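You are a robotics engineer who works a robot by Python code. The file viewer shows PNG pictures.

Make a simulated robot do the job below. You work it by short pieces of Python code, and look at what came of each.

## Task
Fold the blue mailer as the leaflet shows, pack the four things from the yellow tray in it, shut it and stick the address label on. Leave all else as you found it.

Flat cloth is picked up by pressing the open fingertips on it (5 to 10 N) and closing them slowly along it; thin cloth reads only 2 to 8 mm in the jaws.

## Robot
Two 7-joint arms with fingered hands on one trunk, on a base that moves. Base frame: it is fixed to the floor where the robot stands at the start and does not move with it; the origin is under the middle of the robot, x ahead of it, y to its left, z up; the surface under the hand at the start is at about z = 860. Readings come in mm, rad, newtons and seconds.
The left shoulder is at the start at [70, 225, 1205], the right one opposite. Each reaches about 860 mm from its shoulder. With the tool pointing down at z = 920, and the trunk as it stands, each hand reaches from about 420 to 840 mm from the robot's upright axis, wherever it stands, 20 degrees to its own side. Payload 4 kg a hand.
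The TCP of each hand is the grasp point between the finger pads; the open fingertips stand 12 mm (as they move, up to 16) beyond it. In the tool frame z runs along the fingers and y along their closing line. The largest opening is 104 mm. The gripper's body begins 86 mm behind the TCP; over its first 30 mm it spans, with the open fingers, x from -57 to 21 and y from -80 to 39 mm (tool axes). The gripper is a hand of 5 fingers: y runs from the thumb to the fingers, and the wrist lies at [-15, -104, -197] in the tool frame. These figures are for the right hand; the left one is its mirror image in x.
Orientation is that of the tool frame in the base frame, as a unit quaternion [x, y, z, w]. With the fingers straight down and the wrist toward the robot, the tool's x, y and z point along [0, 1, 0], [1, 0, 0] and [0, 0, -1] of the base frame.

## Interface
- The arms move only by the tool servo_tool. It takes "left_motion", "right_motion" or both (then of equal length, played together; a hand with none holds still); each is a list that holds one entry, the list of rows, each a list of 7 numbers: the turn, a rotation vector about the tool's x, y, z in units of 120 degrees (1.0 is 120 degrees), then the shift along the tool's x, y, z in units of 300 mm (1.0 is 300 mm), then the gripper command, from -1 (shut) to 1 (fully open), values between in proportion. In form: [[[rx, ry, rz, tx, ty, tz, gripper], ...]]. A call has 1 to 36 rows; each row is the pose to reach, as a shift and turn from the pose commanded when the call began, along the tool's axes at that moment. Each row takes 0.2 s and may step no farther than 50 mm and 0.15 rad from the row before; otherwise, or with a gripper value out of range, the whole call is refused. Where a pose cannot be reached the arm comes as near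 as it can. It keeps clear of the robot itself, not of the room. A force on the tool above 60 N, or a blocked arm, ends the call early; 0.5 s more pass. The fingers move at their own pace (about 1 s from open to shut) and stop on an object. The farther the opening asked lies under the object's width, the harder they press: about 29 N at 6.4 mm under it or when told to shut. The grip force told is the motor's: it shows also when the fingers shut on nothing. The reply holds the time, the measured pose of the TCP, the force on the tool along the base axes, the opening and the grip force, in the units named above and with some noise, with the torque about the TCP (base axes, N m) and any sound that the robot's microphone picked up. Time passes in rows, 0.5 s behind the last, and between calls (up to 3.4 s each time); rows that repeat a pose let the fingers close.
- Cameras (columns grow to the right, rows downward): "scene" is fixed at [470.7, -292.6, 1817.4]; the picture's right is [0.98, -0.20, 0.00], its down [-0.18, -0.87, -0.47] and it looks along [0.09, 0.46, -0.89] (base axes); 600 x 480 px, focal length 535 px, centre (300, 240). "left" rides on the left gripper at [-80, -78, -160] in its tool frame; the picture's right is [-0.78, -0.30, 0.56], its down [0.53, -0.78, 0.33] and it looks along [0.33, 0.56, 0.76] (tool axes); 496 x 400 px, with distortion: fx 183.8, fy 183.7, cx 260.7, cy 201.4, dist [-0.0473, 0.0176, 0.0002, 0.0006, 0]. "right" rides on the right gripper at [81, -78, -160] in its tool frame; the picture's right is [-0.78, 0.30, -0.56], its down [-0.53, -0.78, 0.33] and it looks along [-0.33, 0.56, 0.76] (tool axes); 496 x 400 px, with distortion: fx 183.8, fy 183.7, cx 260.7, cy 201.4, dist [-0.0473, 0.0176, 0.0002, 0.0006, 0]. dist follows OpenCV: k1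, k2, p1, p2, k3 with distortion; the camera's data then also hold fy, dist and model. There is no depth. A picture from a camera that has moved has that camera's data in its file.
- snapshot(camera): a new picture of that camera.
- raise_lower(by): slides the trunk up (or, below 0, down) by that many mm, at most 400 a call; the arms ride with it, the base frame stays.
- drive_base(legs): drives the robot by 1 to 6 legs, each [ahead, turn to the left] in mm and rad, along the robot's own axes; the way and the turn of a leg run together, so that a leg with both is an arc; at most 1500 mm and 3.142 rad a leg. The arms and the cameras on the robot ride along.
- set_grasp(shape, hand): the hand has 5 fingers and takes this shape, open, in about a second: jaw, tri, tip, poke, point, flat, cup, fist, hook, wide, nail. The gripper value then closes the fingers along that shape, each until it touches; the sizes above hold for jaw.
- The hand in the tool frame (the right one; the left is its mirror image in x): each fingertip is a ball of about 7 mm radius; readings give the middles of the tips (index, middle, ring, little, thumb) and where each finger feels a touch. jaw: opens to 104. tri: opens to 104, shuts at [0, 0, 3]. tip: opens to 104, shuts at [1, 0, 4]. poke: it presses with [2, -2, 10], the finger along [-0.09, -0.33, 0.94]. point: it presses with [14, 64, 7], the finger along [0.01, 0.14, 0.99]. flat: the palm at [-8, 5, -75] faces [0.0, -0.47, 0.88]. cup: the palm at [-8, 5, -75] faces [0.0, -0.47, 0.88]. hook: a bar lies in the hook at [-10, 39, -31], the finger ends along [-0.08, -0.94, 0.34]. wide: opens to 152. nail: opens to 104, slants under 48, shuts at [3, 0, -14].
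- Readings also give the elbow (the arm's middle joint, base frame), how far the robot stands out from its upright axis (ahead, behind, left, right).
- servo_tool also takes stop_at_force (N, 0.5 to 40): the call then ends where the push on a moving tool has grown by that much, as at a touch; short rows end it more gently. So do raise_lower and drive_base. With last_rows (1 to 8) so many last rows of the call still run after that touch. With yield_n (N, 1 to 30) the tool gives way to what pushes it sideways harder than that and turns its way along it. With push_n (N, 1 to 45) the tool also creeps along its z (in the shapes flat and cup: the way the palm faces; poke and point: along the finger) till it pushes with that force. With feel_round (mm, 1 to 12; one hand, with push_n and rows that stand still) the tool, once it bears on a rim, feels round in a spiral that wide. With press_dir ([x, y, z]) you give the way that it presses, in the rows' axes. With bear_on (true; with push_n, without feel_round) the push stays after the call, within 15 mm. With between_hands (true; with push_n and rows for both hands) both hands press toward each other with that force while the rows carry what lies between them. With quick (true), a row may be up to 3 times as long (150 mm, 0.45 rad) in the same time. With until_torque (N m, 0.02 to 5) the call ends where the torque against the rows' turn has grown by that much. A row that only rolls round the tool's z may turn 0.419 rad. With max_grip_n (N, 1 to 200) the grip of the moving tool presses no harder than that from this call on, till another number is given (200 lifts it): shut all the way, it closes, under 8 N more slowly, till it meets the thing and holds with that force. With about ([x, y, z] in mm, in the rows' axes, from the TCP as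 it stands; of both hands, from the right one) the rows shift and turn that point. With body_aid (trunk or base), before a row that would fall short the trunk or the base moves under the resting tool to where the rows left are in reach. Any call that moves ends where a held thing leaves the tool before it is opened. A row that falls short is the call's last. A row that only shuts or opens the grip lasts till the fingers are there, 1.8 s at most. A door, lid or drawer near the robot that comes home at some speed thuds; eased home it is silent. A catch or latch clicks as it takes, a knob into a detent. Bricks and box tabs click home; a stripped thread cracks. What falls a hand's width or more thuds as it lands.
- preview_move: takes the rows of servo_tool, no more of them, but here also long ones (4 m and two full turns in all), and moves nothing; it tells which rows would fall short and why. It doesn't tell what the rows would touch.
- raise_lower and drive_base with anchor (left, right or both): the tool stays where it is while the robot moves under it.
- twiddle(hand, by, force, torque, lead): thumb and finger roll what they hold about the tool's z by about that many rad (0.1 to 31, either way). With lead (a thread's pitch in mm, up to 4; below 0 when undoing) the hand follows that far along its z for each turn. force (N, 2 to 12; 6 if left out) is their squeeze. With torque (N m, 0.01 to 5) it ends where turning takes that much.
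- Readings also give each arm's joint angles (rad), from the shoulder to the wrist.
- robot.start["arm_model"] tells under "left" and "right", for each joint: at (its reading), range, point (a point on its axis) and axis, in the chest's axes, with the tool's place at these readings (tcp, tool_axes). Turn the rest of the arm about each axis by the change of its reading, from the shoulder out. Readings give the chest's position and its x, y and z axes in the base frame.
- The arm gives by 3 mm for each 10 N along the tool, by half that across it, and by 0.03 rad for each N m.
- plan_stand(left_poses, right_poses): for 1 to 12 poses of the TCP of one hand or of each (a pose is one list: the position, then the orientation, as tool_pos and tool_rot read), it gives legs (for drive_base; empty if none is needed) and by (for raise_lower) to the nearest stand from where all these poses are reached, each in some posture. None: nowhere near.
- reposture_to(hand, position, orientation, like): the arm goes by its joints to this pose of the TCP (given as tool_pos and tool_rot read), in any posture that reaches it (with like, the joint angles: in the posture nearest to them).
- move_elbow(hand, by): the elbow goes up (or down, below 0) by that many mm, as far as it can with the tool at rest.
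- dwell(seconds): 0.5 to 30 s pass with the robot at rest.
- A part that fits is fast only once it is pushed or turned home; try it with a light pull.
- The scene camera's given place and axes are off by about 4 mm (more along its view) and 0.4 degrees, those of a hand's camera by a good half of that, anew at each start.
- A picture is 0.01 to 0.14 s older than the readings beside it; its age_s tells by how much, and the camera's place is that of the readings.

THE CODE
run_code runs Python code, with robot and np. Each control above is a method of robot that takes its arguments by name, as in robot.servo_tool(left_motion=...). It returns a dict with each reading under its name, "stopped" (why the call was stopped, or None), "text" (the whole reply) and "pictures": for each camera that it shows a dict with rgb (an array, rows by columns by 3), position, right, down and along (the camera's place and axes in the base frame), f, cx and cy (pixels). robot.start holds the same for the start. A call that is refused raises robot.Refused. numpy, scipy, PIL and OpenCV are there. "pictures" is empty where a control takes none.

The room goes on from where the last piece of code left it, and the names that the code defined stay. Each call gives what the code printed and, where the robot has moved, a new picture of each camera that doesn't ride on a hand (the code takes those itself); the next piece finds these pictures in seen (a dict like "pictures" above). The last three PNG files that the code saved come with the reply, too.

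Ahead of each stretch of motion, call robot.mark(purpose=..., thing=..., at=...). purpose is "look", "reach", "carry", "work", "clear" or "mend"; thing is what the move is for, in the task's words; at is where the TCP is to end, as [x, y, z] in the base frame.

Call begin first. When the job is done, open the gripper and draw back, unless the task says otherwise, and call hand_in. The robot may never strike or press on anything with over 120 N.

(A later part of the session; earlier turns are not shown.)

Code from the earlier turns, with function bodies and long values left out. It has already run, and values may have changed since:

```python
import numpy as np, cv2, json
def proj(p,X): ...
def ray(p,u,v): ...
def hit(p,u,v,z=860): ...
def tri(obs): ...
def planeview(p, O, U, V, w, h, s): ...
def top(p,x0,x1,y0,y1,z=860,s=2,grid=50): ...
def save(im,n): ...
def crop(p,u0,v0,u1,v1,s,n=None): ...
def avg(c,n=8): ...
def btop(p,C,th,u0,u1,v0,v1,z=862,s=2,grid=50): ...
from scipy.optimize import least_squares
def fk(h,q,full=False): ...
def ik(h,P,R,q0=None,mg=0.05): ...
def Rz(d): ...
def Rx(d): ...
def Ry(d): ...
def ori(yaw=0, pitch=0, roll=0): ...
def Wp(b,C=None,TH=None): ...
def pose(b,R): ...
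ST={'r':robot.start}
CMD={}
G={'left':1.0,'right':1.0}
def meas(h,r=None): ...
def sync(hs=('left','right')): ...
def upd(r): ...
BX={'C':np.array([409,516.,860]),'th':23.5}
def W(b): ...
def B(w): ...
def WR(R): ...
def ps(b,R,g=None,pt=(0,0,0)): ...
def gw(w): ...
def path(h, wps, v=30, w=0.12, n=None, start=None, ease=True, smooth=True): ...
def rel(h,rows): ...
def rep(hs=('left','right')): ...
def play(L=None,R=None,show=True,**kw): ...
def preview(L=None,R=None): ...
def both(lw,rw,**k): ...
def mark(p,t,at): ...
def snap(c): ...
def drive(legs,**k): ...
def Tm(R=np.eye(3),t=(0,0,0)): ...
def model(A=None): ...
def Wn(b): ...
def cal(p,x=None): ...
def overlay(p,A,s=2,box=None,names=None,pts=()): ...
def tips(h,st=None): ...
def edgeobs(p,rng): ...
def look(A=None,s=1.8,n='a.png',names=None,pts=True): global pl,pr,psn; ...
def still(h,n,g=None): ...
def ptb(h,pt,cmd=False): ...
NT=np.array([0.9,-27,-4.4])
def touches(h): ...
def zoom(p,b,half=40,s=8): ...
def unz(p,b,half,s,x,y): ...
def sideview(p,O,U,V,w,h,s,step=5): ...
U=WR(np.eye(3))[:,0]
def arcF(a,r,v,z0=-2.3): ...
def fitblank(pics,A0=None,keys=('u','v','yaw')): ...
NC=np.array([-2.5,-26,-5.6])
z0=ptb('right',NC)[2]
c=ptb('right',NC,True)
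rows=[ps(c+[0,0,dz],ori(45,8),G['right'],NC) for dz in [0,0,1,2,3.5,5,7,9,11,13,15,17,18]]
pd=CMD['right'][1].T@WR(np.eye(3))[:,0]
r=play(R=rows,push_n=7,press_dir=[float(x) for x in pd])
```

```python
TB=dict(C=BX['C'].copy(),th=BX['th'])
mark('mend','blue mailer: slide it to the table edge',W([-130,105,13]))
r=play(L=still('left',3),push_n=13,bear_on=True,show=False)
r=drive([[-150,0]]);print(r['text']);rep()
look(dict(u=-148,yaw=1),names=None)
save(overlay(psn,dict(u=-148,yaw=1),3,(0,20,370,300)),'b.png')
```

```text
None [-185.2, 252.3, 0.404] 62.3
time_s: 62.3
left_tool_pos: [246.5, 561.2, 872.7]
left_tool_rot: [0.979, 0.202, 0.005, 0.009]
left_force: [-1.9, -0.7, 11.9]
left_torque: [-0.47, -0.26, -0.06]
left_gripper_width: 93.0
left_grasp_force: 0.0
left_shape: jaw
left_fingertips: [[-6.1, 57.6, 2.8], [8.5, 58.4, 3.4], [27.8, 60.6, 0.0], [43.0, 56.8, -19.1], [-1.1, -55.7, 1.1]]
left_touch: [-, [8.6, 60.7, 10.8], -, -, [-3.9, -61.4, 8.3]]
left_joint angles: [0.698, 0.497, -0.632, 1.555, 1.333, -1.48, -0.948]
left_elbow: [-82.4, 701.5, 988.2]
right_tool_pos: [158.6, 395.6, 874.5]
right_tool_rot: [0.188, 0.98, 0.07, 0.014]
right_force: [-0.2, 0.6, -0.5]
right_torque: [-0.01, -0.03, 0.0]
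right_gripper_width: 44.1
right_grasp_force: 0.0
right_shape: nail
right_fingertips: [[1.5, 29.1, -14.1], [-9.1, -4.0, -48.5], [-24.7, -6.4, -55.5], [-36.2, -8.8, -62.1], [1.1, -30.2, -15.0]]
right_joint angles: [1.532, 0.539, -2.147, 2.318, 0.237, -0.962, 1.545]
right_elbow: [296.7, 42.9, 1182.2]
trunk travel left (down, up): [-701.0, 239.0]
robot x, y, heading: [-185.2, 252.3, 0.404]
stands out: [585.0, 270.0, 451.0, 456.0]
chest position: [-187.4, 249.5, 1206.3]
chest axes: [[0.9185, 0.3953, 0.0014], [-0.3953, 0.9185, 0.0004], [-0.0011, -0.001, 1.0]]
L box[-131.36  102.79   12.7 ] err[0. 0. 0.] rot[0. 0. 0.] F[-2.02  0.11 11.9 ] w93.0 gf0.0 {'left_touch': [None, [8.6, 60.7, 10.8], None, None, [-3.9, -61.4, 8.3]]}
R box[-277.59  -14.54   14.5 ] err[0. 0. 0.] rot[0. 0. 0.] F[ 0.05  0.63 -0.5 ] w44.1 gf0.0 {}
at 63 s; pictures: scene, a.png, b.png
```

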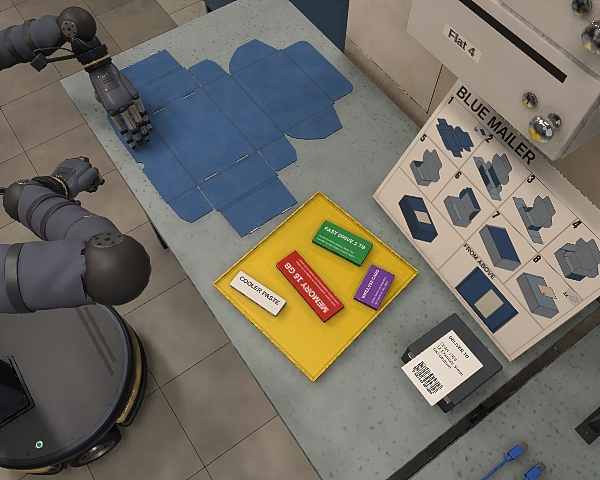

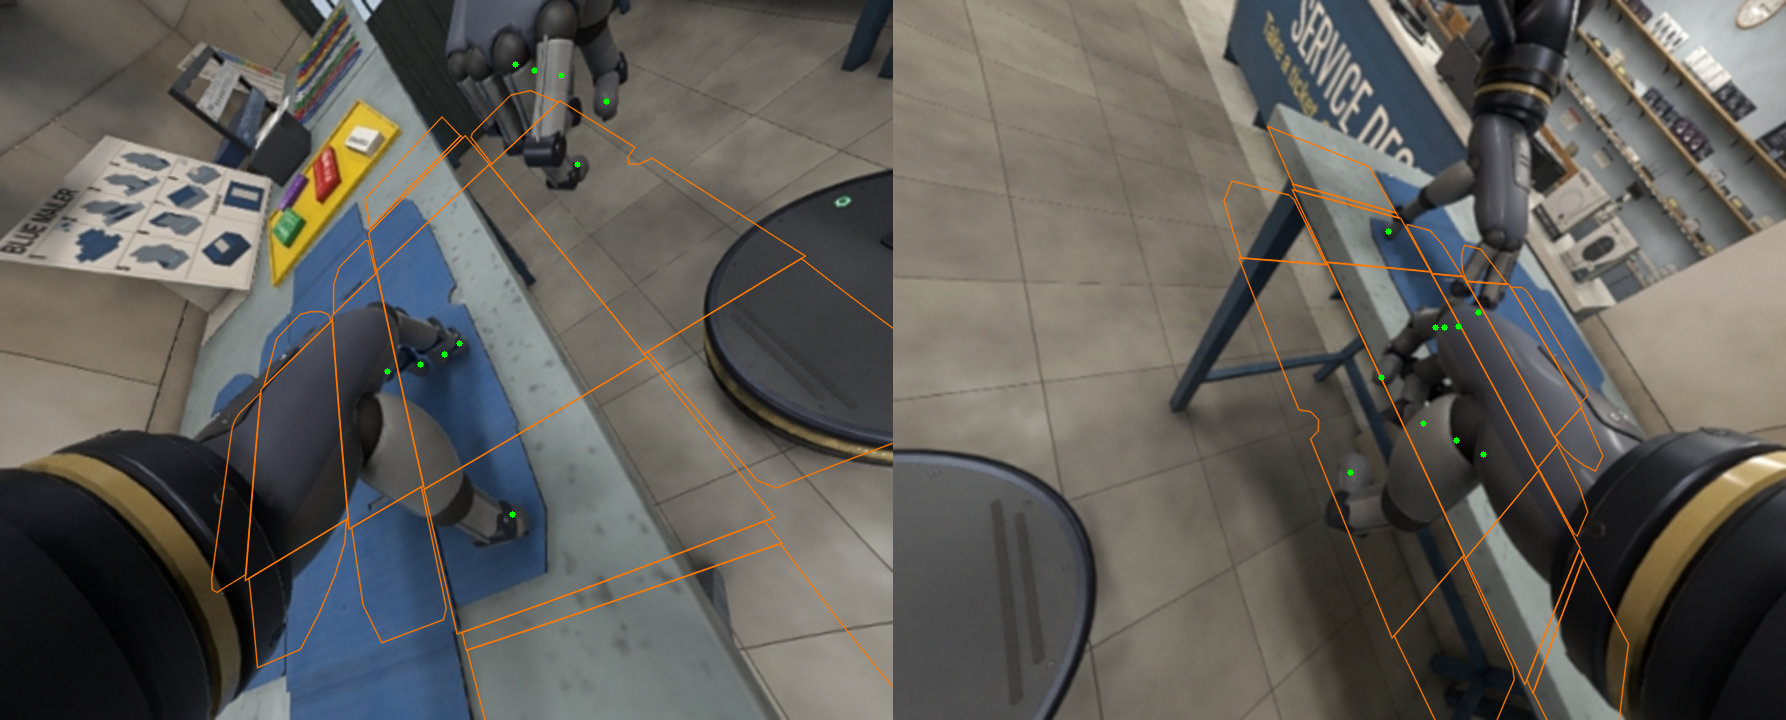

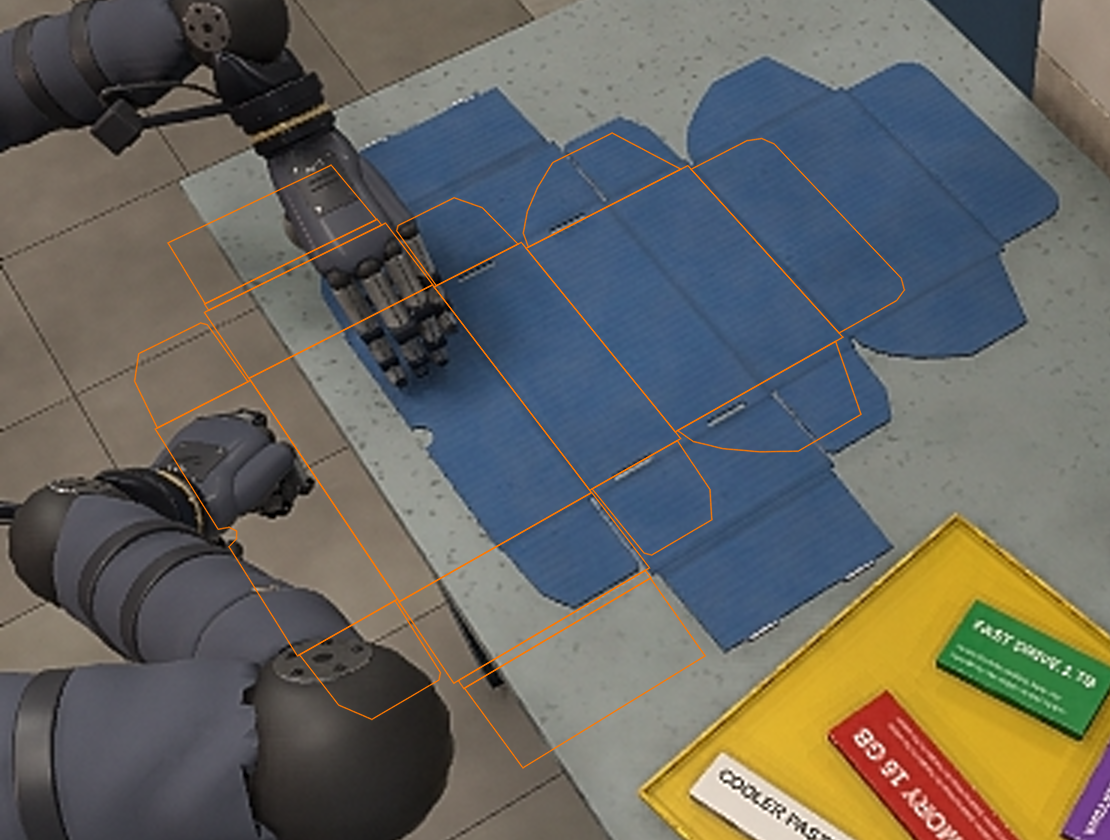

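```python
PT={'left':np.array([-14,63,0.]),'right':np.array([14,63,0.])}
mark('mend','blue mailer: slide it to the table edge',W([-64,10,10]))
L,R=both([ps([-110,100,60],ori(-70,5))],[ps([-230,-70,70],ori(35,0))])
r=play(L,R,show=False)
r=upd(robot.set_grasp(shape='point',hand='left'));G['left']=1.0
print(r['left_fingertips'])
L,R=both([ps([-62,10,22],ori(-50,10),pt=PT['left'])],[ps([-100,-150,120],ori(15,-5)),ps([110,-150,130],ori(0,-15))])
preview(L,R)
r=play(L,R,show=False)
r=play(L=path('left',[ps([-62,10,2],ori(-50,10),pt=PT['left'])],v=4,ease=False),stop_at_force=6)
touches('left');print(r['left_fingertips'],ptb('left',PT['left']))
look(dict(u=3,yaw=1))
```

```text
[[-13.8, 65.6, -0.9], [8.9, -8.1, -51.8], [26.6, -10.3, -56.8], [36.6, -11.7, -59.9], [-17.6, 33.2, -27.1]]
right hand would fall short: row 14, 15 (row 14: the arm is stretched; short by 5.0 mm and 0.0 rad; no clear posture reaches the last pose from here; it does with the base 100.0 mm ahead and 0.0 to the left; it does with the tool turned by [0.105, -0.244, 0.0] rad about the base axes; with body_aid the robot looks for a place from which the rows are in reach)
left fingertips at the last pose, as now bent (base frame): [[350.0, 503.0, 883.0], [287.0, 560.0, 920.0], [291.0, 576.0, 924.0], [296.0, 587.0, 927.0], [315.0, 516.0, 903.0]]
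right fingertips at the last pose, as now bent (base frame): [[597.0, 439.0, 996.0], [580.0, 420.0, 1037.0], [585.0, 405.0, 1046.0], [590.0, 395.0, 1052.0], [545.0, 416.0, 1012.0]]
STOPPED: stopped in row 5 (left hand): the force on the tool changed by as much as was asked; the commanded pose now lies on the row's line, as far along as the tool got
t 71.5 ['left_touch: [[-14.0, 61.1, 4.5], -, -, -, -]', "left joints allow a turn about the tool's z of: [2.967, -1.571]", "stopped in row 5 (left hand): the force on the tool changed by as much as was asked; the commanded pose now lies on the row's line, as far along as the tool got"]
L box[-90.32  66.61  -3.7 ] err[0. 0. 0.] rot[0. 0. 0.] F[1.48 0.67 1.7 ] w0.3 gf0.1 {'left_touch': [[-14.0, 61.1, 4.5], None, None, None, None]}
R box[ 105.82 -149.94  129.9 ] err[-4.18  0.06 -0.1 ] rot[-0.21 -0.12 -0.14] F[ 0.34  0.29 -0.3 ] w44.1 gf0.0 {}
 touch left 0 [-14.0, 61.1, 4.5] [-62.09  10.92   3.46]
[[-14.1, 62.9, -0.9], [9.1, -7.3, -57.0], [24.9, -9.0, -61.8], [37.4, -9.8, -67.1], [-17.9, 31.2, -26.6]] [-61.42  10.15   8.23]
at 72 s; pictures: scene, a.png
```

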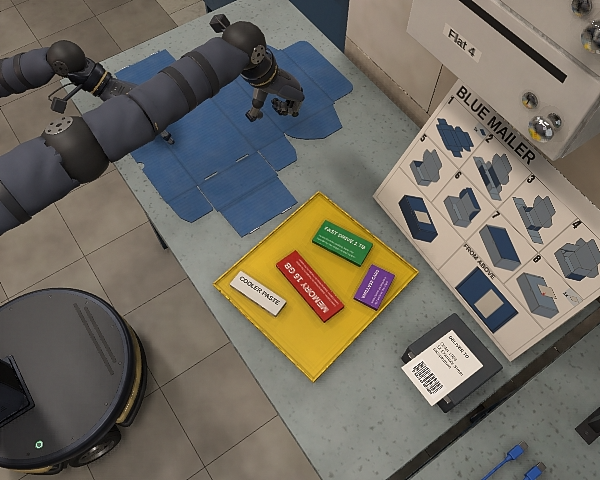

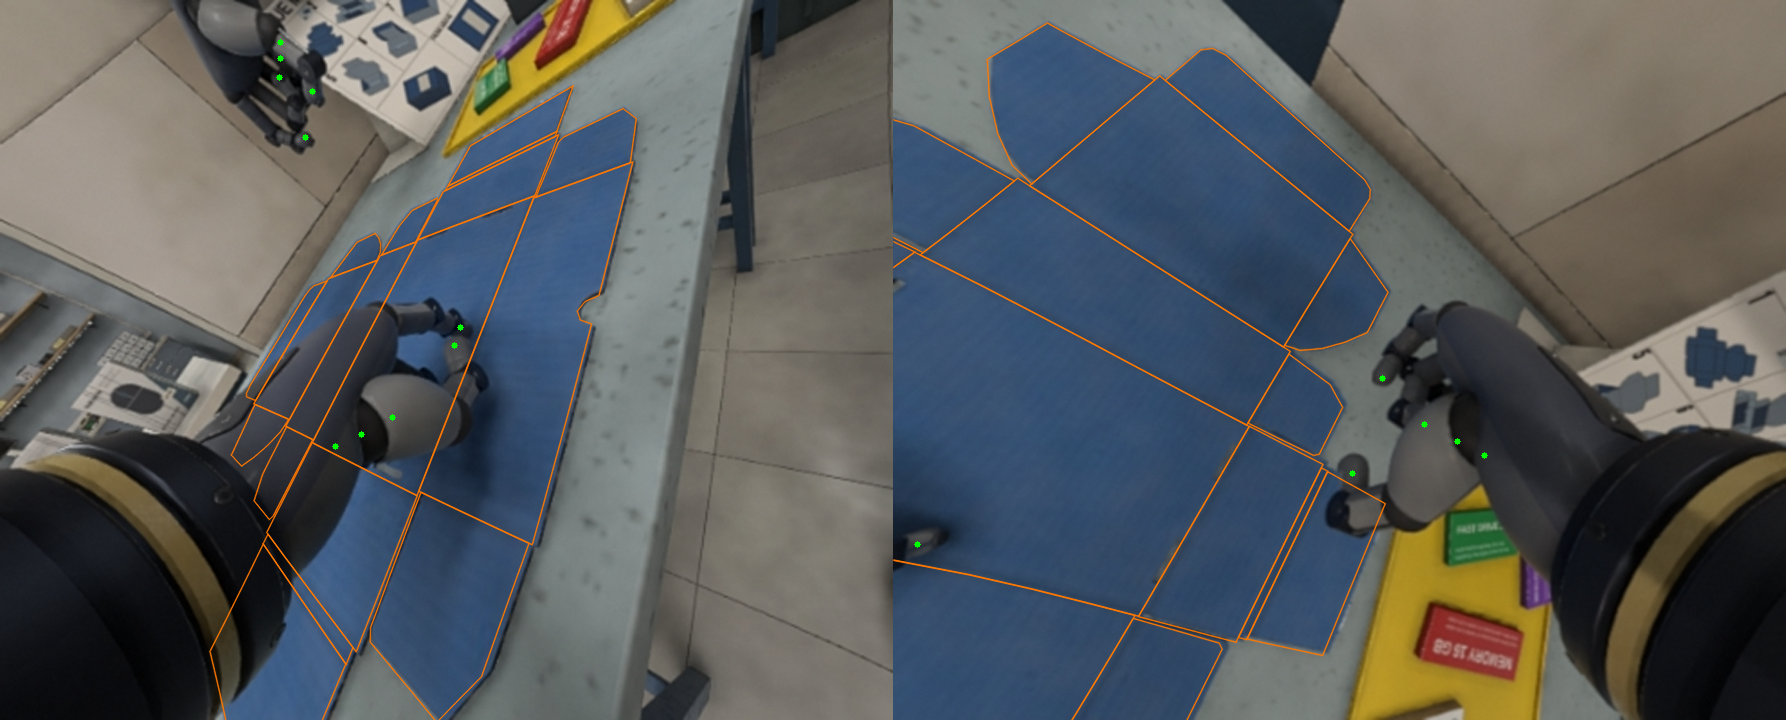

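```python
r=drive([[50,0]],anchor='left');rep()
c=ptb('left',PT['left'],True);print(c)
mark('mend','blue mailer: slide it to the table edge',W([-160,10,8]))
rows=[ps([c[0],c[1],5.2],ori(-50,10),1.0,PT['left'])]*2
rows+=path('left',[ps([c[0]-100,c[1],5.2],ori(-55,10),1.0,PT['left'])],v=14,start=rows[-1])
r=play(L=rows);touches('left')
look(dict(u=-97,yaw=1))
```

```text
None [-142.1, 271.5, 0.406] 73.2
L box[-90.28  66.7   -4.6 ] err[0. 0. 0.] rot[0. 0. 0.] F[0.6  0.39 3.  ] w0.3 gf0.1 {'left_touch': [[-13.6, 61.8, 5.2], None, None, None, None]}
R box[ 154.52 -148.59  130.3 ] err[0. 0. 0.] rot[0. 0. 0.] F[-0.45  0.74  0.6 ] w44.1 gf0.0 {}
[-61.36  10.2    7.09]
t 75.8 ['left_touch: [[-14.3, 60.9, 7.1], -, -, -, -]', "left joints allow a turn about the tool's z of: [3.84, -1.571]"]
L box[-187.12   68.12   -3.5 ] err[-1.64 -0.94  2.24] rot[-0.32 -0.11  0.01] F[ 0.95 -0.08  2.1 ] w0.3 gf0.1 {'left_touch': [[-14.3, 60.9, 7.1], None, None, None, None]}
R box[ 155.18 -148.33  129.8 ] err[ 0.66  0.26 -0.5 ] rot[ 0.17  0.02 -0.1 ] F[ 0.39 -0.6   0.  ] w44.1 gf0.2 {}
 touch left 0 [-14.3, 60.9, 7.1] [-163.77    9.79    0.45]
at 76 s; pictures: scene, a.png
```

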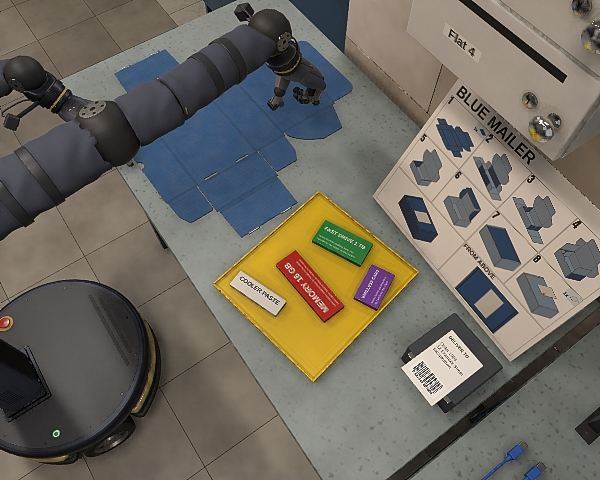

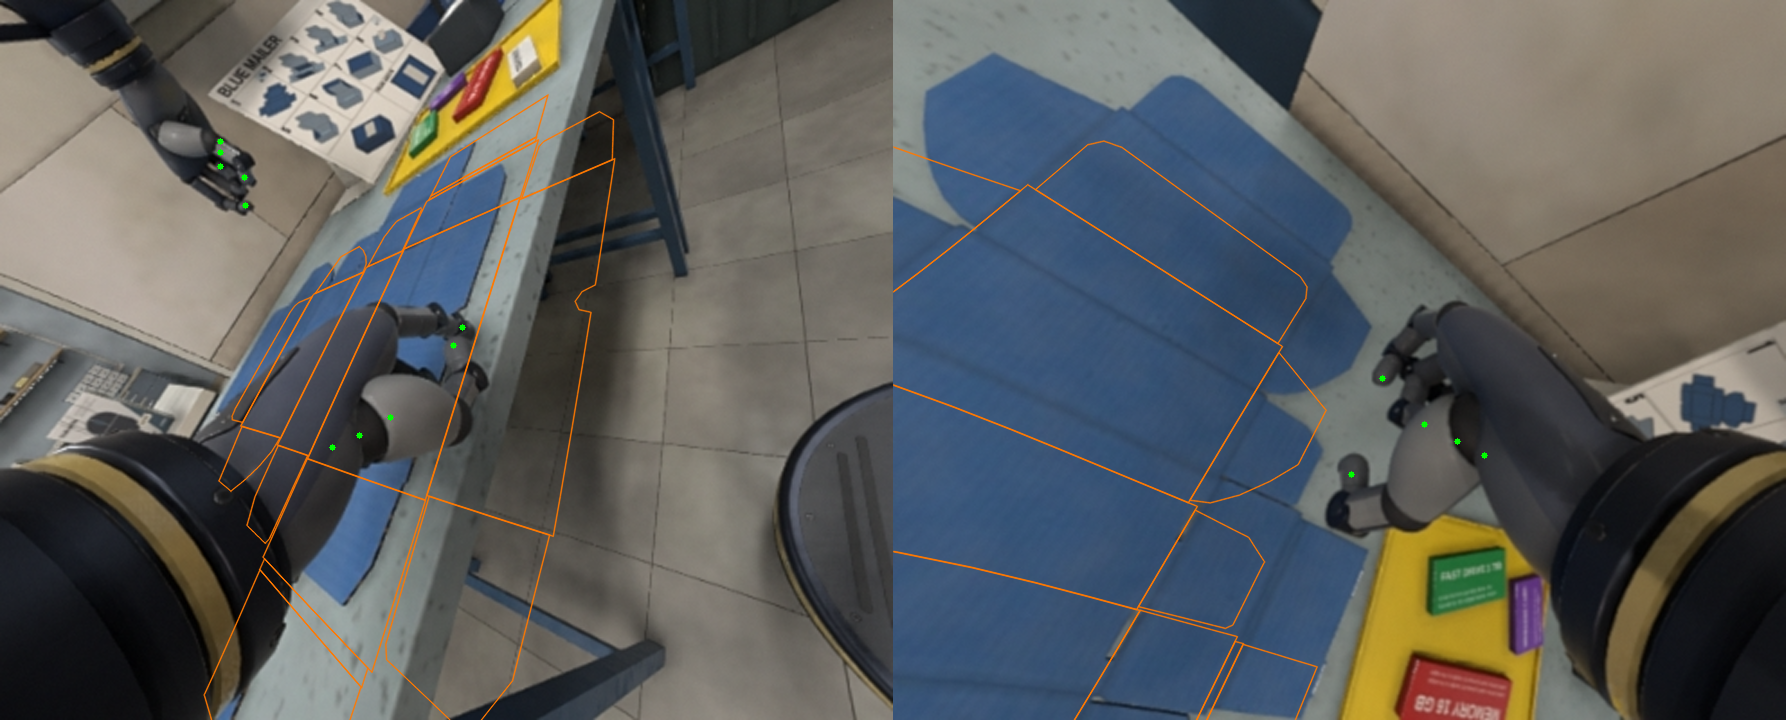

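```python
NI=np.array([1.5,26,-6.3])
mark('mend','blue mailer: slide it to the table edge',W([-75,0,5]))
L,R=both([ps([-140,40,45],ori(-50,8),1.0,PT['left']),ps([70,210,45],ori(-25,3),1.0,PT['left']),ps([88,226,15],ori(-20,3),1.0,PT['left'])],
         [ps([100,-215,60],ori(5,-8),None,NI),ps([92,-222,8],ori(5,-7),None,NI)])
preview(L,R)
r=play(L,R,show=False)
r=play(still('left',6),still('right',6),push_n=3)
touches('left');touches('right');print(ptb('left',PT['left']),ptb('right',NI))
look(dict(u=3,yaw=1))
```

```text
every row is in reach
left fingertips at the last pose, as now bent (base frame): [[397.0, 760.0, 875.0], [324.0, 780.0, 929.0], [320.0, 795.0, 934.0], [319.0, 807.0, 939.0], [365.0, 755.0, 901.0]]
right fingertips at the last pose, as now bent (base frame): [[585.0, 352.0, 875.0], [565.0, 329.0, 913.0], [570.0, 314.0, 921.0], [575.0, 305.0, 928.0], [533.0, 324.0, 884.0]]
t 81.1 ['left_mean force: [0.12, 0.04, -0.04]', 'right_mean force: [-0.03, -0.13, 0.13]', "left joints allow a turn about the tool's z of: [1.571, -2.793]", "right joints allow a turn about the tool's z of: [1.571, -1.222]"]
L box[ 33.45 260.46   4.7 ] err[0. 0. 0.] rot[0. 0. 0.] F[-0.37  0.92  0.3 ] w96.1 gf0.0 {}
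R box[  65.3  -225.58   -2.7 ] err[0. 0. 0.] rot[0. 0. 0.] F[ 0.07 -0.35  0.6 ] w44.1 gf0.1 {}
[ 87.72 225.65   7.46] [  91.61 -221.58    0.37]
at 81 s; pictures: scene, a.png
```

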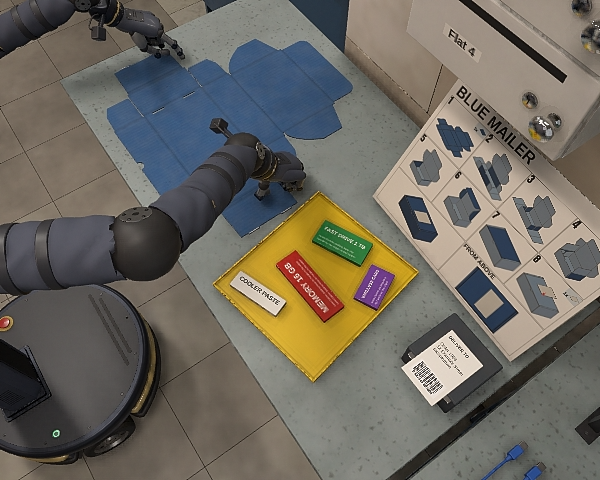

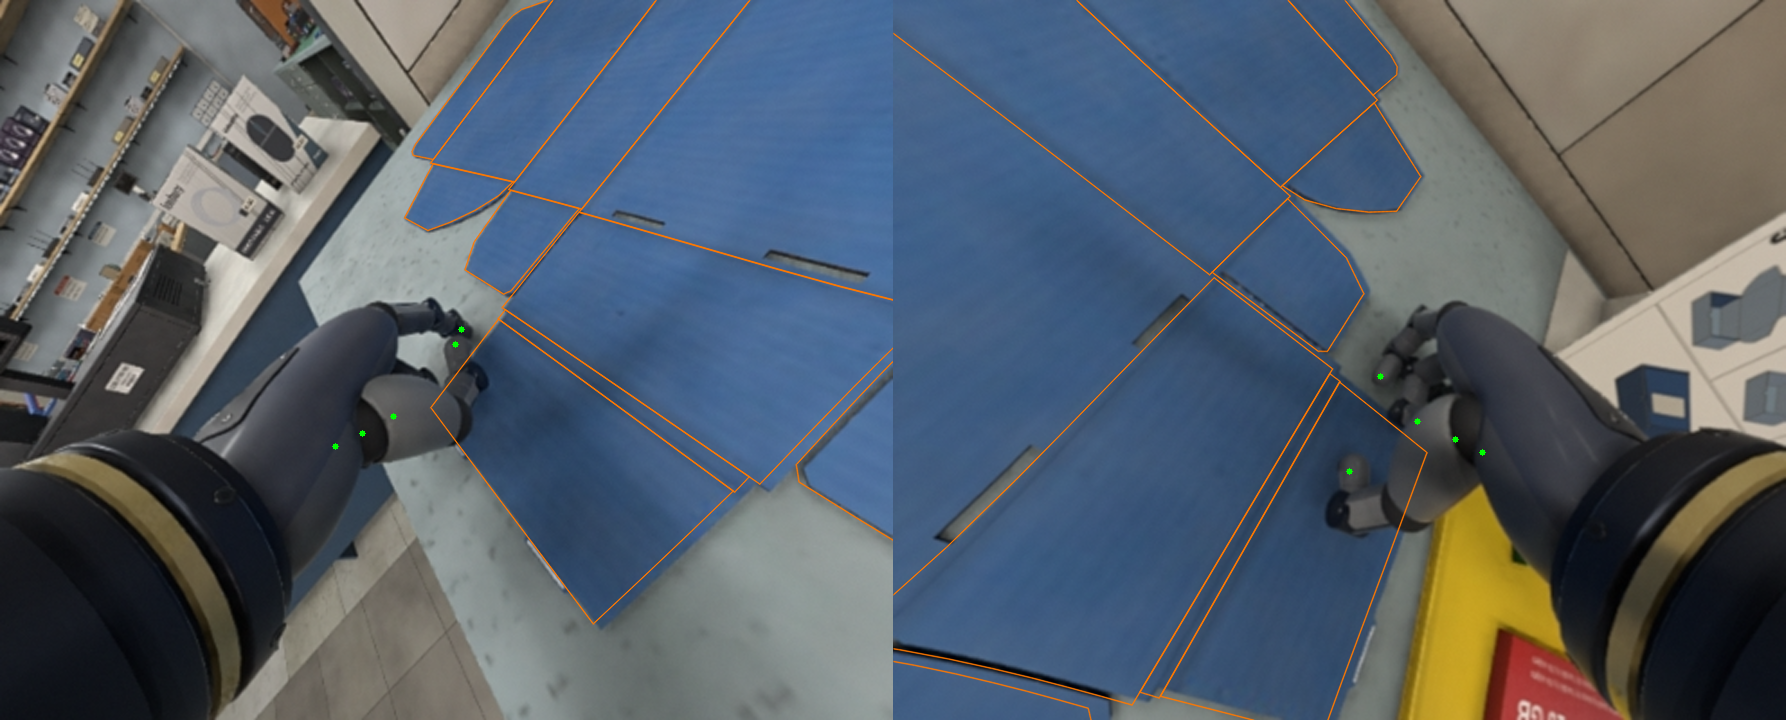

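```python
L,R=both([ps([-79.5,226,6.2],ori(-20,3),1.0,PT['left'])],[ps([-85,-222,-1.0],ori(5,-7),None,NI)],v=12)
L=[ps([87.5,226,6.2],ori(-20,3),1.0,PT['left'])]*2+L;R=[ps([91.5,-222,-1.0],ori(5,-7),G['right'],NI)]*2+R
L=[(P-[0,0,P[2]-L[0][0][2]],a,b) for P,a,b in L];R=[(P-[0,0,P[2]-R[0][0][2]],a,b) for P,a,b in R]
r=play(L,R,push_n=3)
touches('left');touches('right');print(ptb('left',PT['left']),ptb('right',NI))
look(dict(u=-157))
```

```text
t 85.4 ['left_touch: [[-15.1, 64.1, 5.3], -, -, -, -]', 'right_touch: [[3.2, 25.1, -6.4], -, -, -, -]', "left joints allow a turn about the tool's z of: [3.491, -1.92]", "right joints allow a turn about the tool's z of: [2.094, -0.524]"]
L box[-130.62  260.24   -0.7 ] err[0. 0. 0.] rot[0. 0. 0.] F[3.11 0.4  8.6 ] w96.1 gf0.0 {'left_touch': [[-15.1, 64.1, 5.3], None, None, None, None]}
R box[-111.6  -227.02   -3.5 ] err[0. 0. 0.] rot[0. 0. 0.] F[1.02 0.1  1.4 ] w43.1 gf0.1 {'right_touch': [[3.2, 25.1, -6.4], None, None, None, None]}
 touch left 0 [-15.1, 64.1, 5.3] [-75.13 224.38  -0.47]
 touch right 0 [3.2, 25.1, -6.4] [ -86.28 -221.66   -0.16]
[-76.21 225.96   4.71] [ -85.26 -223.28   -0.36]
at 86 s; pictures: scene, a.png
```

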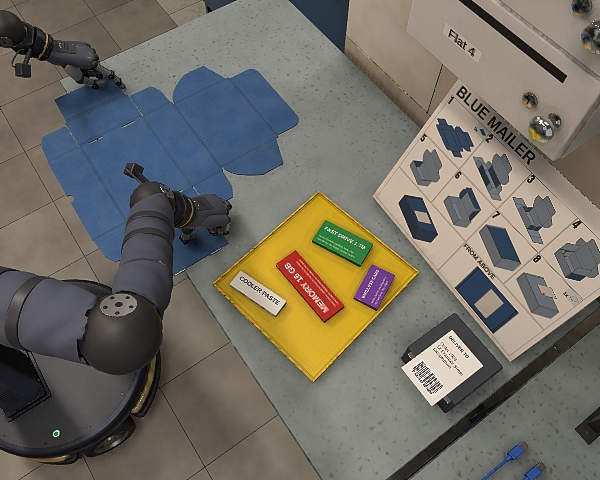

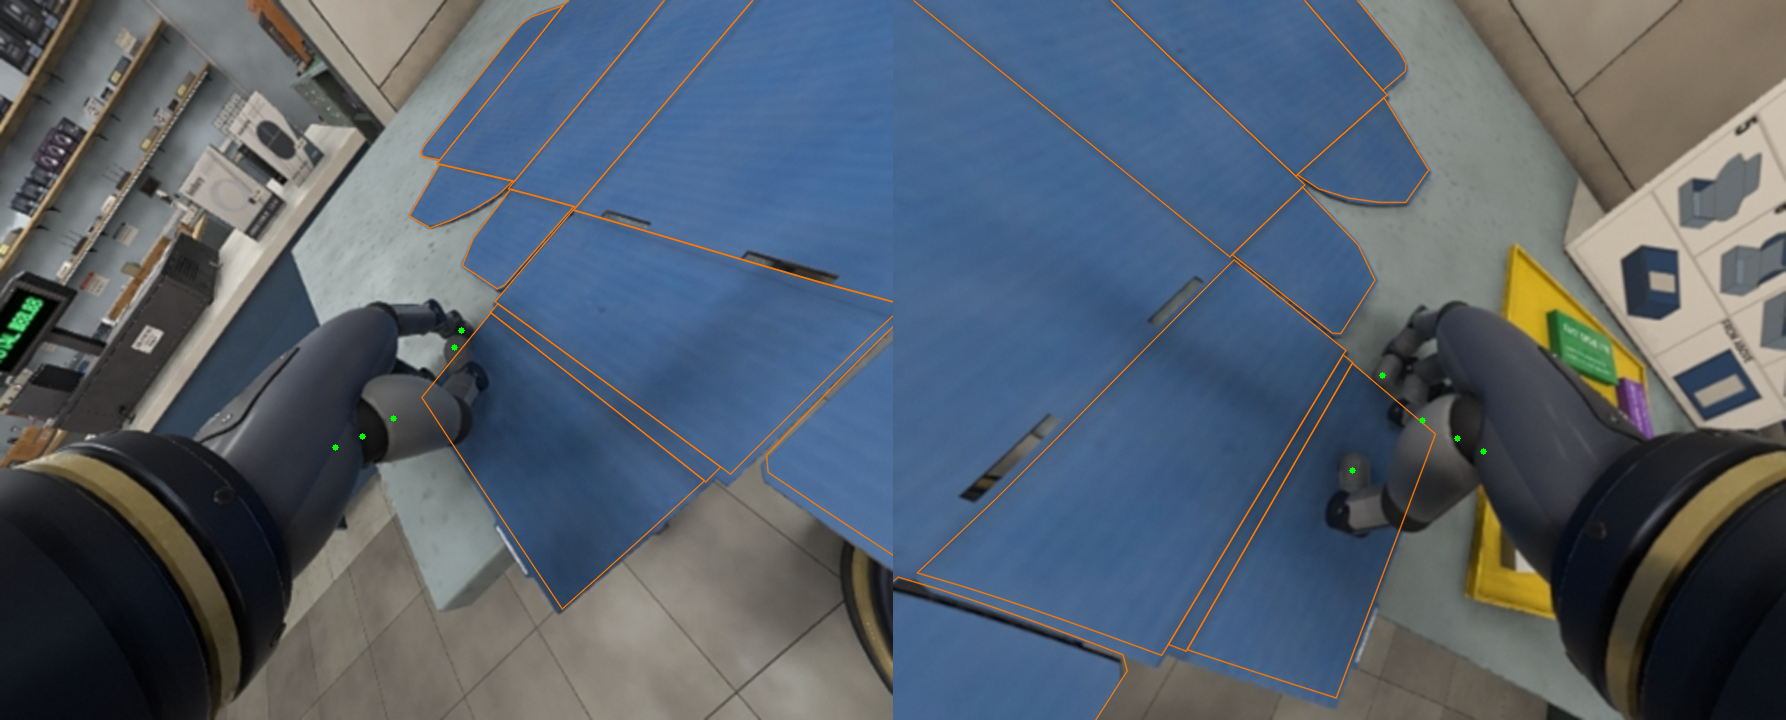

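```python
BX['C']=W([-158,1.5,0]);print(B([*ST['r']['robot x, y, heading'][:2],0]))
mark('reach','blue mailer: back wall',W([275,-131,120]))
L,R=both([ps([84,226,35],ori(-22,3),1.0,PT['left']),ps([-55,25,40],ori(-50,10),1.0,PT['left']),ps([-63,10,14],ori(-52,10),1.0,PT['left'])],
         [ps([80,-222,30],ori(5,-7),None,NI),ps([230,-170,130],ori(0,-8),None,NI),ps([295,-135,135],ori(0,-10),None,NI)])
preview(L,R)
r=play(L,R,show=False)
mark('work','blue mailer: tip the lid up',W([-63,10,-3]))
r=play(L=path('left',[ps([-63,10,-2.5],ori(-52,10),1.0,PT['left'])],v=2.5))
touches('left');print(ptb('left',PT['left']))
look(dict())
```

```text
[-444.99  -11.13 -860.  ]
every row is in reach
left fingertips at the last pose, as now bent (base frame): [[197.0, 442.0, 868.0], [141.0, 499.0, 914.0], [146.0, 515.0, 918.0], [151.0, 526.0, 923.0], [165.0, 455.0, 890.0]]
right fingertips at the last pose, as now bent (base frame): [[591.0, 452.0, 1001.0], [571.0, 432.0, 1040.0], [576.0, 417.0, 1049.0], [580.0, 407.0, 1055.0], [538.0, 429.0, 1013.0]]
t 90.8 ['left_touch: [[-10.6, 69.0, 5.3], -, -, -, -]', "left joints allow a turn about the tool's z of: [4.712, -1.396]"]
L box[-92.21  67.01 -15.7 ] err[-2.05 -0.5  -2.26] rot[ 0.73 -0.56 -0.01] F[0.22 0.01 3.6 ] w0.0 gf0.0 {'left_touch': [[-10.6, 69.0, 5.3], None, None, None, None]}
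R box[ 268.73 -136.24  132.3 ] err[ 0.43  0.26 -1.01] rot[ 0.28 -0.02  0.2 ] F[ 0.03 -0.45 -0.2 ] w43.1 gf0.0 {}
 touch left 0 [-10.6, 69.0, 5.3] [-58.16   6.13  -9.72]
[-64.97   9.41  -5.42]
at 91 s; pictures: scene, a.png
```

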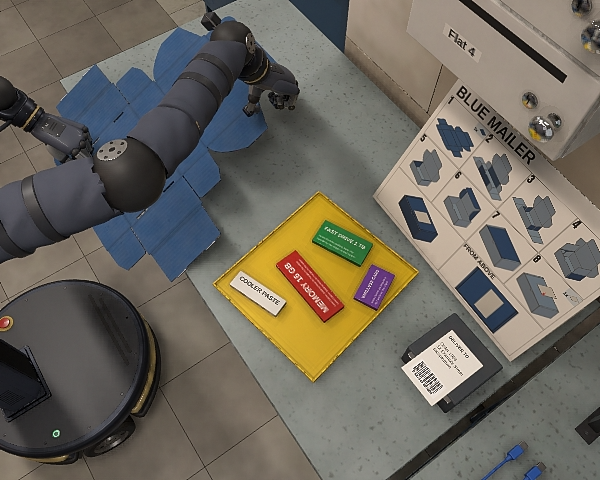

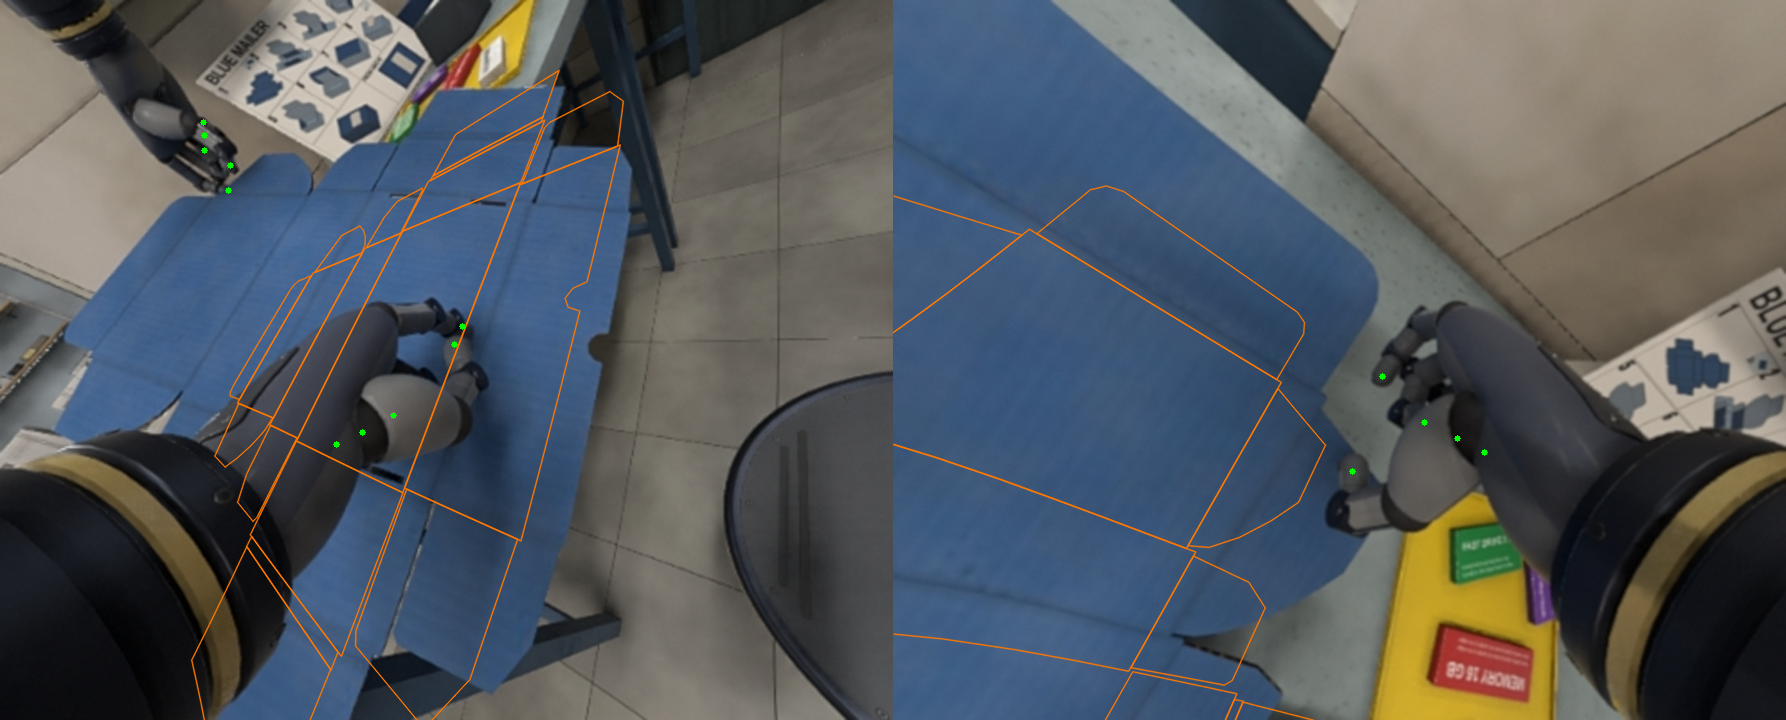

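```python
_model=model
def model(A=None):
    A=dict(A or {});M=_model(A);t=A.get('tilt',0);ro=A.get('roll',0)
    if t==0 and ro==0: return M
    pv=np.array([A.get('pv',-31),0,0.]);T=Tm(np.eye(3),pv)@Tm(Ry(-t)@Rx(ro))@Tm(np.eye(3),-pv)
    return {k:(T@Tk,P@T[:3,:3].T+T[:3,3]) for k,(Tk,P) in M.items()}
def esamples(M,step=7):
    out=[]
    for k,(T,P) in M.items():
        if k in('PL','PR'): continue
        for i in range(len(P)):
            l=np.linalg.norm(P[(i+1)%len(P)]-P[i])
            if l<14: continue
            n=max(1,int(l/step))
            for t in (np.arange(n)+0.5)/n: out.append((k,i,t))
    return out
def epts(M,S):
    a=np.array([M[k][1][i] for k,i,t in S]);b=np.array([M[k][1][(i+1)%len(M[k][1])] for k,i,t in S]);t=np.array([s[2] for s in S])[:,None]
    d=b-a;return a+d*t,d/np.linalg.norm(d,axis=1)[:,None]
def hidden(M,X,cb,names):
    hid=np.zeros(len(X),bool);names=np.array(names)
    for k,(T,P) in M.items():
        Ti=np.linalg.inv(T);c=Ti[:3,:3]@cb+Ti[:3,3];x=X@Ti[:3,:3].T+Ti[:3,3];poly=(P@Ti[:3,:3].T+Ti[:3,3])[:,:2].astype(np.float32)
        cross=(x[:,2]*c[2]<0)&(np.abs(x[:,2])>1.5)&(names!=k)
        for j in np.where(cross&~hid)[0]:
            s=x[j,2]/(x[j,2]-c[2]);y=x[j]+(c-x[j])*s
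            if cv2.pointPolygonTest(poly,(float(y[0]),float(y[1])),True)>-2: hid[j]=True
    return hid
def fit(pics,A,keys,rngs=(12,7,4,3),sig=None,verbose=True):
    A=dict(A);A0=dict(A);sig=sig or {}
    for k in keys: A.setdefault(k,0.);A0.setdefault(k,0.)
    for rng in rngs:
        M=model(A);S=esamples(M);X,D=epts(M,S);obs=[]
        for p in pics:
            q=cal(p);cb=B(q['position']);f=cv2.GaussianBlur(p['rgb'].astype(np.float32),(0,0),0.7)
            Xw=Wn(X);dv=Xw-q['position'];ok=(dv@q['along'])>0.42*np.linalg.norm(dv,axis=1)
            ok&=~hidden(M,X,cb,[s[0] for s in S])
            a=proj(q,Xw);t=proj(q,Wn(X+D))-a;ln=np.linalg.norm(t,axis=1);t/=np.maximum(ln,1e-6)[:,None];n=np.c_[-t[:,1],t[:,0]]
            r_=rng*(0.55 if p['cam']=='scene' else 1)+0.5
            ok&=(a[:,0]>r_+3)&(a[:,1]>r_+3)&(a[:,0]<f.shape[1]-r_-4)&(a[:,1]<f.shape[0]-r_-4)
            J=np.where(ok)[0]
            if len(J)==0: obs.append(None);continue
            ts=np.arange(-r_-2,r_+2.01,0.5);uv=a[J,None]+ts[None,:,None]*n[J,None]
            c=cv2.remap(f,uv[...,0].astype(np.float32),uv[...,1].astype(np.float32),cv2.INTER_LINEAR)
            bl=(c[...,2]-c[...,0])/(c.sum(-1)+20);br=c.mean(-1)
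            gr=np.linalg.norm(c[:,5:-3]-c[:,3:-5],axis=-1)
            b1,b2=bl[:,:-8],bl[:,8:];r1,r2=br[:,:-8],br[:,8:]
            good=((b1>0.15)&((b2>0.15)|((b2<0.06)&(r2>75))))|((b2>0.15)&(b1<0.06)&(r1>75))
            sc=gr*good*np.exp(-0.5*(ts[4:-4]/(r_*1.2))**2)
            i=sc.argmax(1);m=sc[np.arange(len(J)),i];k_=m>7
            obs.append((q,J[k_],uv[np.arange(len(J)),i+4][k_],n[J][k_],np.clip(m[k_]/25,0.4,1)))
        def res(x):
            AA=dict(A);AA.update(zip(keys,x));X,_=epts(model(AA),S);Xw=Wn(X);rr=[]
            for o in obs:
                if o is None: continue
                q,J,uv,n,w=o
                if len(J): rr.append(((proj(q,Xw[J])-uv)*n).sum(1)*w*(1.5 if q['cam']=='scene' else 1))
            return np.r_[np.concatenate(rr),[(x[i]-A0[k])/sig.get(k,8) for i,k in enumerate(keys)]]
        s=least_squares(res,[A[k] for k in keys],loss='cauchy',f_scale=max(1,rng/4),diff_step=None,x_scale=1.0,max_nfev=15)
        A.update(zip(keys,map(float,s.x)))
    if verbose:
        cov=np.linalg.pinv(s.jac.T@s.jac);print({k:(round(A[k],1),round(float(np.sqrt(cov[i,i])),1)) for i,k in enumerate(keys)},'n',len(s.fun),'med',np.median(np.abs(s.fun)).round(2))
    return A
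def show(A,s=1.8,names=None,box=(0,0,330,300)):
    T=list(tips('left'))+list(tips('right'))
    save(np.hstack([overlay(p,A,s,pts=T,names=names) for p in (pl,pr)]),'a.png');save(overlay(psn,A,3,box,pts=T,names=names),'b.png')
A=fit([pl,pr,psn],dict(tilt=23,K=-2,lid=-1),['u','v','yaw','tilt','K','lid','T','DR','DL'],rngs=(20,12,7,4,3))
show(A);M=model(A);print(M['DR'][1],M['T'][1])
```

```text
{'u': (-2.4, 0.2), 'v': (0.3, 0.3), 'yaw': (0.5, 0.1), 'tilt': (27.3, 0.3), 'K': (-0.5, 0.7), 'lid': (-2.0, 0.6), 'T': (0.4, 0.7), 'DR': (1.1, 0.7), 'DL': (0.2, 0.7)} n 719 med 0.53
[[ 133.4  -107.32   85.64]
 [ 137.03 -122.28   87.64]
 [ 149.73 -140.15   93.91]
 [ 167.88 -157.98  102.69]
 [ 188.74 -173.77  112.7 ]
 [ 239.56 -173.28  136.23]
 [ 261.34 -106.09  144.9 ]] [[ 265.77  106.96  146.86]
 [ 267.38 -101.03  147.69]
 [ 316.21 -100.56  170.75]
 [ 326.12  -95.46  175.42]
 [ 330.56  -84.42  177.51]
 [ 329.19   91.58  176.81]
 [ 324.58  102.53  174.63]
 [ 314.6   107.44  169.91]]
at 91 s; pictures: a.png, b.png
```

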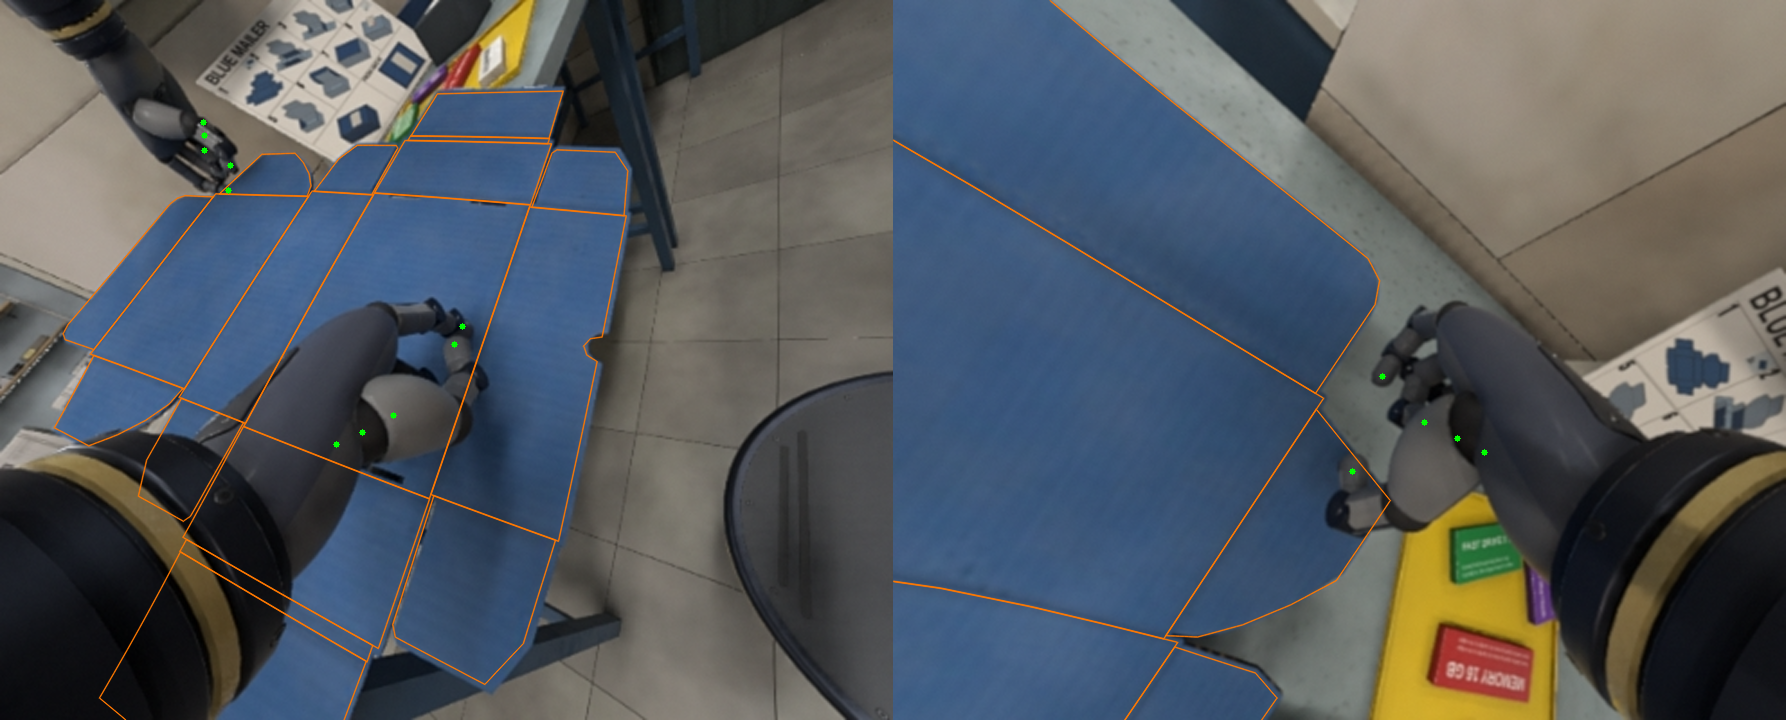

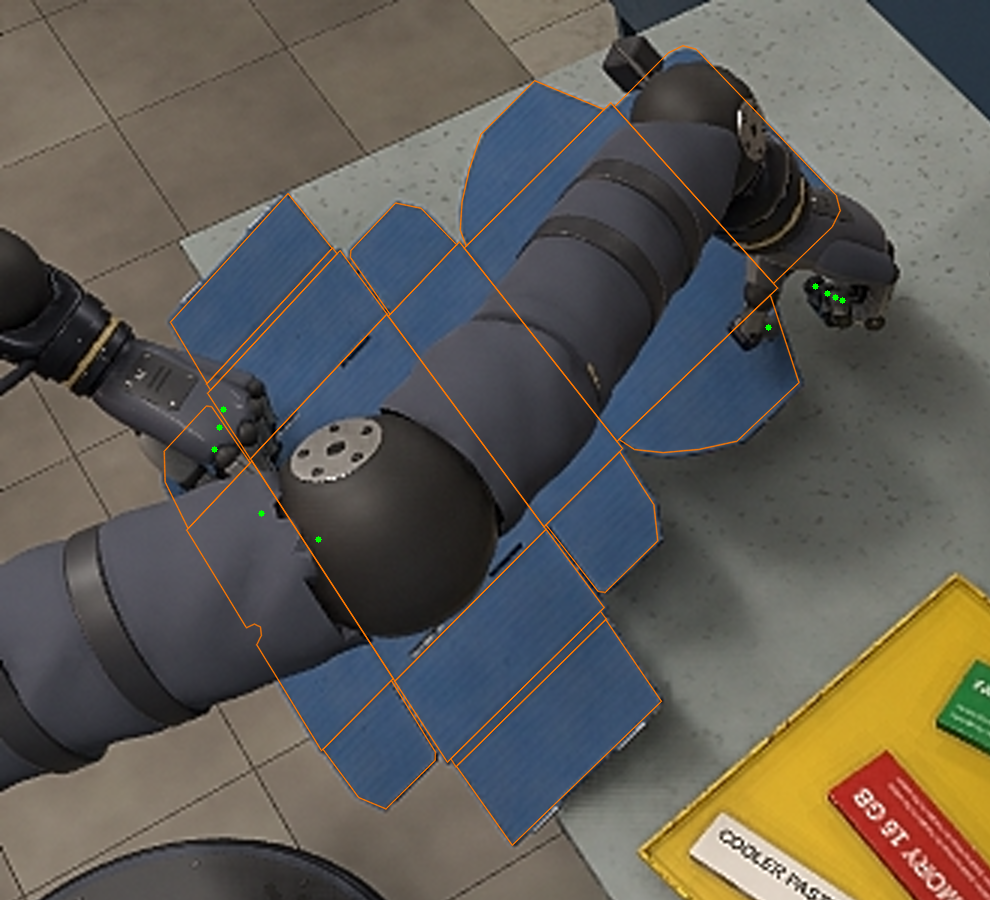

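```python
IB=np.array([1.5,29.1,-14.1])
def onlid(A,rho,v,off):
    T=model(A)['lid'][0];return (T@[-v,rho-77,-off,1])[:3]
A1=dict(A);p0=onlid(A1,199,-135,12);print(p0,ptb('right',IB))
mark('reach','blue mailer: back wall',W(p0))
R=path('right',[ps(onlid(A1,228,-135,14),ori(0,-10),None,IB),ps(p0,ori(0,-10),None,IB)],v=10)
r=play(R=R,show=False)
mark('work','blue mailer: back wall',W([250,-135,45]))
tl=np.linspace(27.3,13,7)[1:]
R=[ps(onlid(dict(A1,tilt=t),199,-135,11),ori(0,-10-8*(27.3-t)/14.3),G['right'],IB) for t in tl]
L=[ps([-63,10,z],ori(-52,10),1.0,PT['left']) for z in [0,2,4,6,8.5,12]]
L2=path('left',[ps([-50,10,28],ori(-48,10),1.0,PT['left']),ps([28,10,40],ori(-25,12),1.0,PT['left'])],v=20,start=L[-1])
preview(L+L2,R)
r=play(L+L2,R);touches('right')
look();A=fit([pl,pr,psn],dict(A1,tilt=13),['u','v','yaw','tilt','K','lid','DR'],rngs=(14,7,4,3));show(A)
```

```text
[ 247.53 -132.27  125.29] [ 299.89 -134.84  140.98]
every row is in reach
left fingertips at the last pose, as now bent (base frame): [[279.0, 477.0, 892.0], [204.0, 502.0, 936.0], [201.0, 519.0, 940.0], [200.0, 531.0, 945.0], [246.0, 474.0, 913.0]]
every row is in reach
right fingertips at the last pose, as now bent (base frame): [[563.0, 443.0, 912.0], [547.0, 425.0, 954.0], [553.0, 410.0, 964.0], [559.0, 401.0, 970.0], [511.0, 421.0, 932.0]]
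t 95.6 ['right_touch: [[1.9, 27.8, -18.8], [-9.9, 26.2, -22.1], -, -, -]', "left joints allow a turn about the tool's z of: [4.538, -1.047]", "right joints allow a turn about the tool's z of: [0.873, -0.873]"]
L box[-24.12  48.13  21.3 ] err[-2.19 -0.6  -5.6 ] rot[1.45 0.15 0.11] F[ 0.8   0.85 -0.5 ] w0.0 gf0.0 {}
R box[ 238.13 -133.73   48.1 ] err[ 0.45  0.04 -0.82] rot[0.26 0.16 0.3 ] F[0.  0.  0.3] w44.4 gf0.0 {'right_touch': [[1.9, 27.8, -18.8], [-9.9, 26.2, -22.1], None, None, None]}
 touch right 0 [1.9, 27.8, -18.8] [ 270.43 -132.03   57.24]
 touch right 1 [-9.9, 26.2, -22.1] [ 269.88 -143.83   60.87]
{'u': (-8.4, 0.2), 'v': (1.4, 0.3), 'yaw': (-0.1, 0.1), 'tilt': (12.1, 0.2), 'K': (0.0, 0.7), 'lid': (-1.9, 0.6), 'DR': (-1.5, 0.8)} n 630 med 0.49
at 96 s; pictures: scene, a.png, b.png
```

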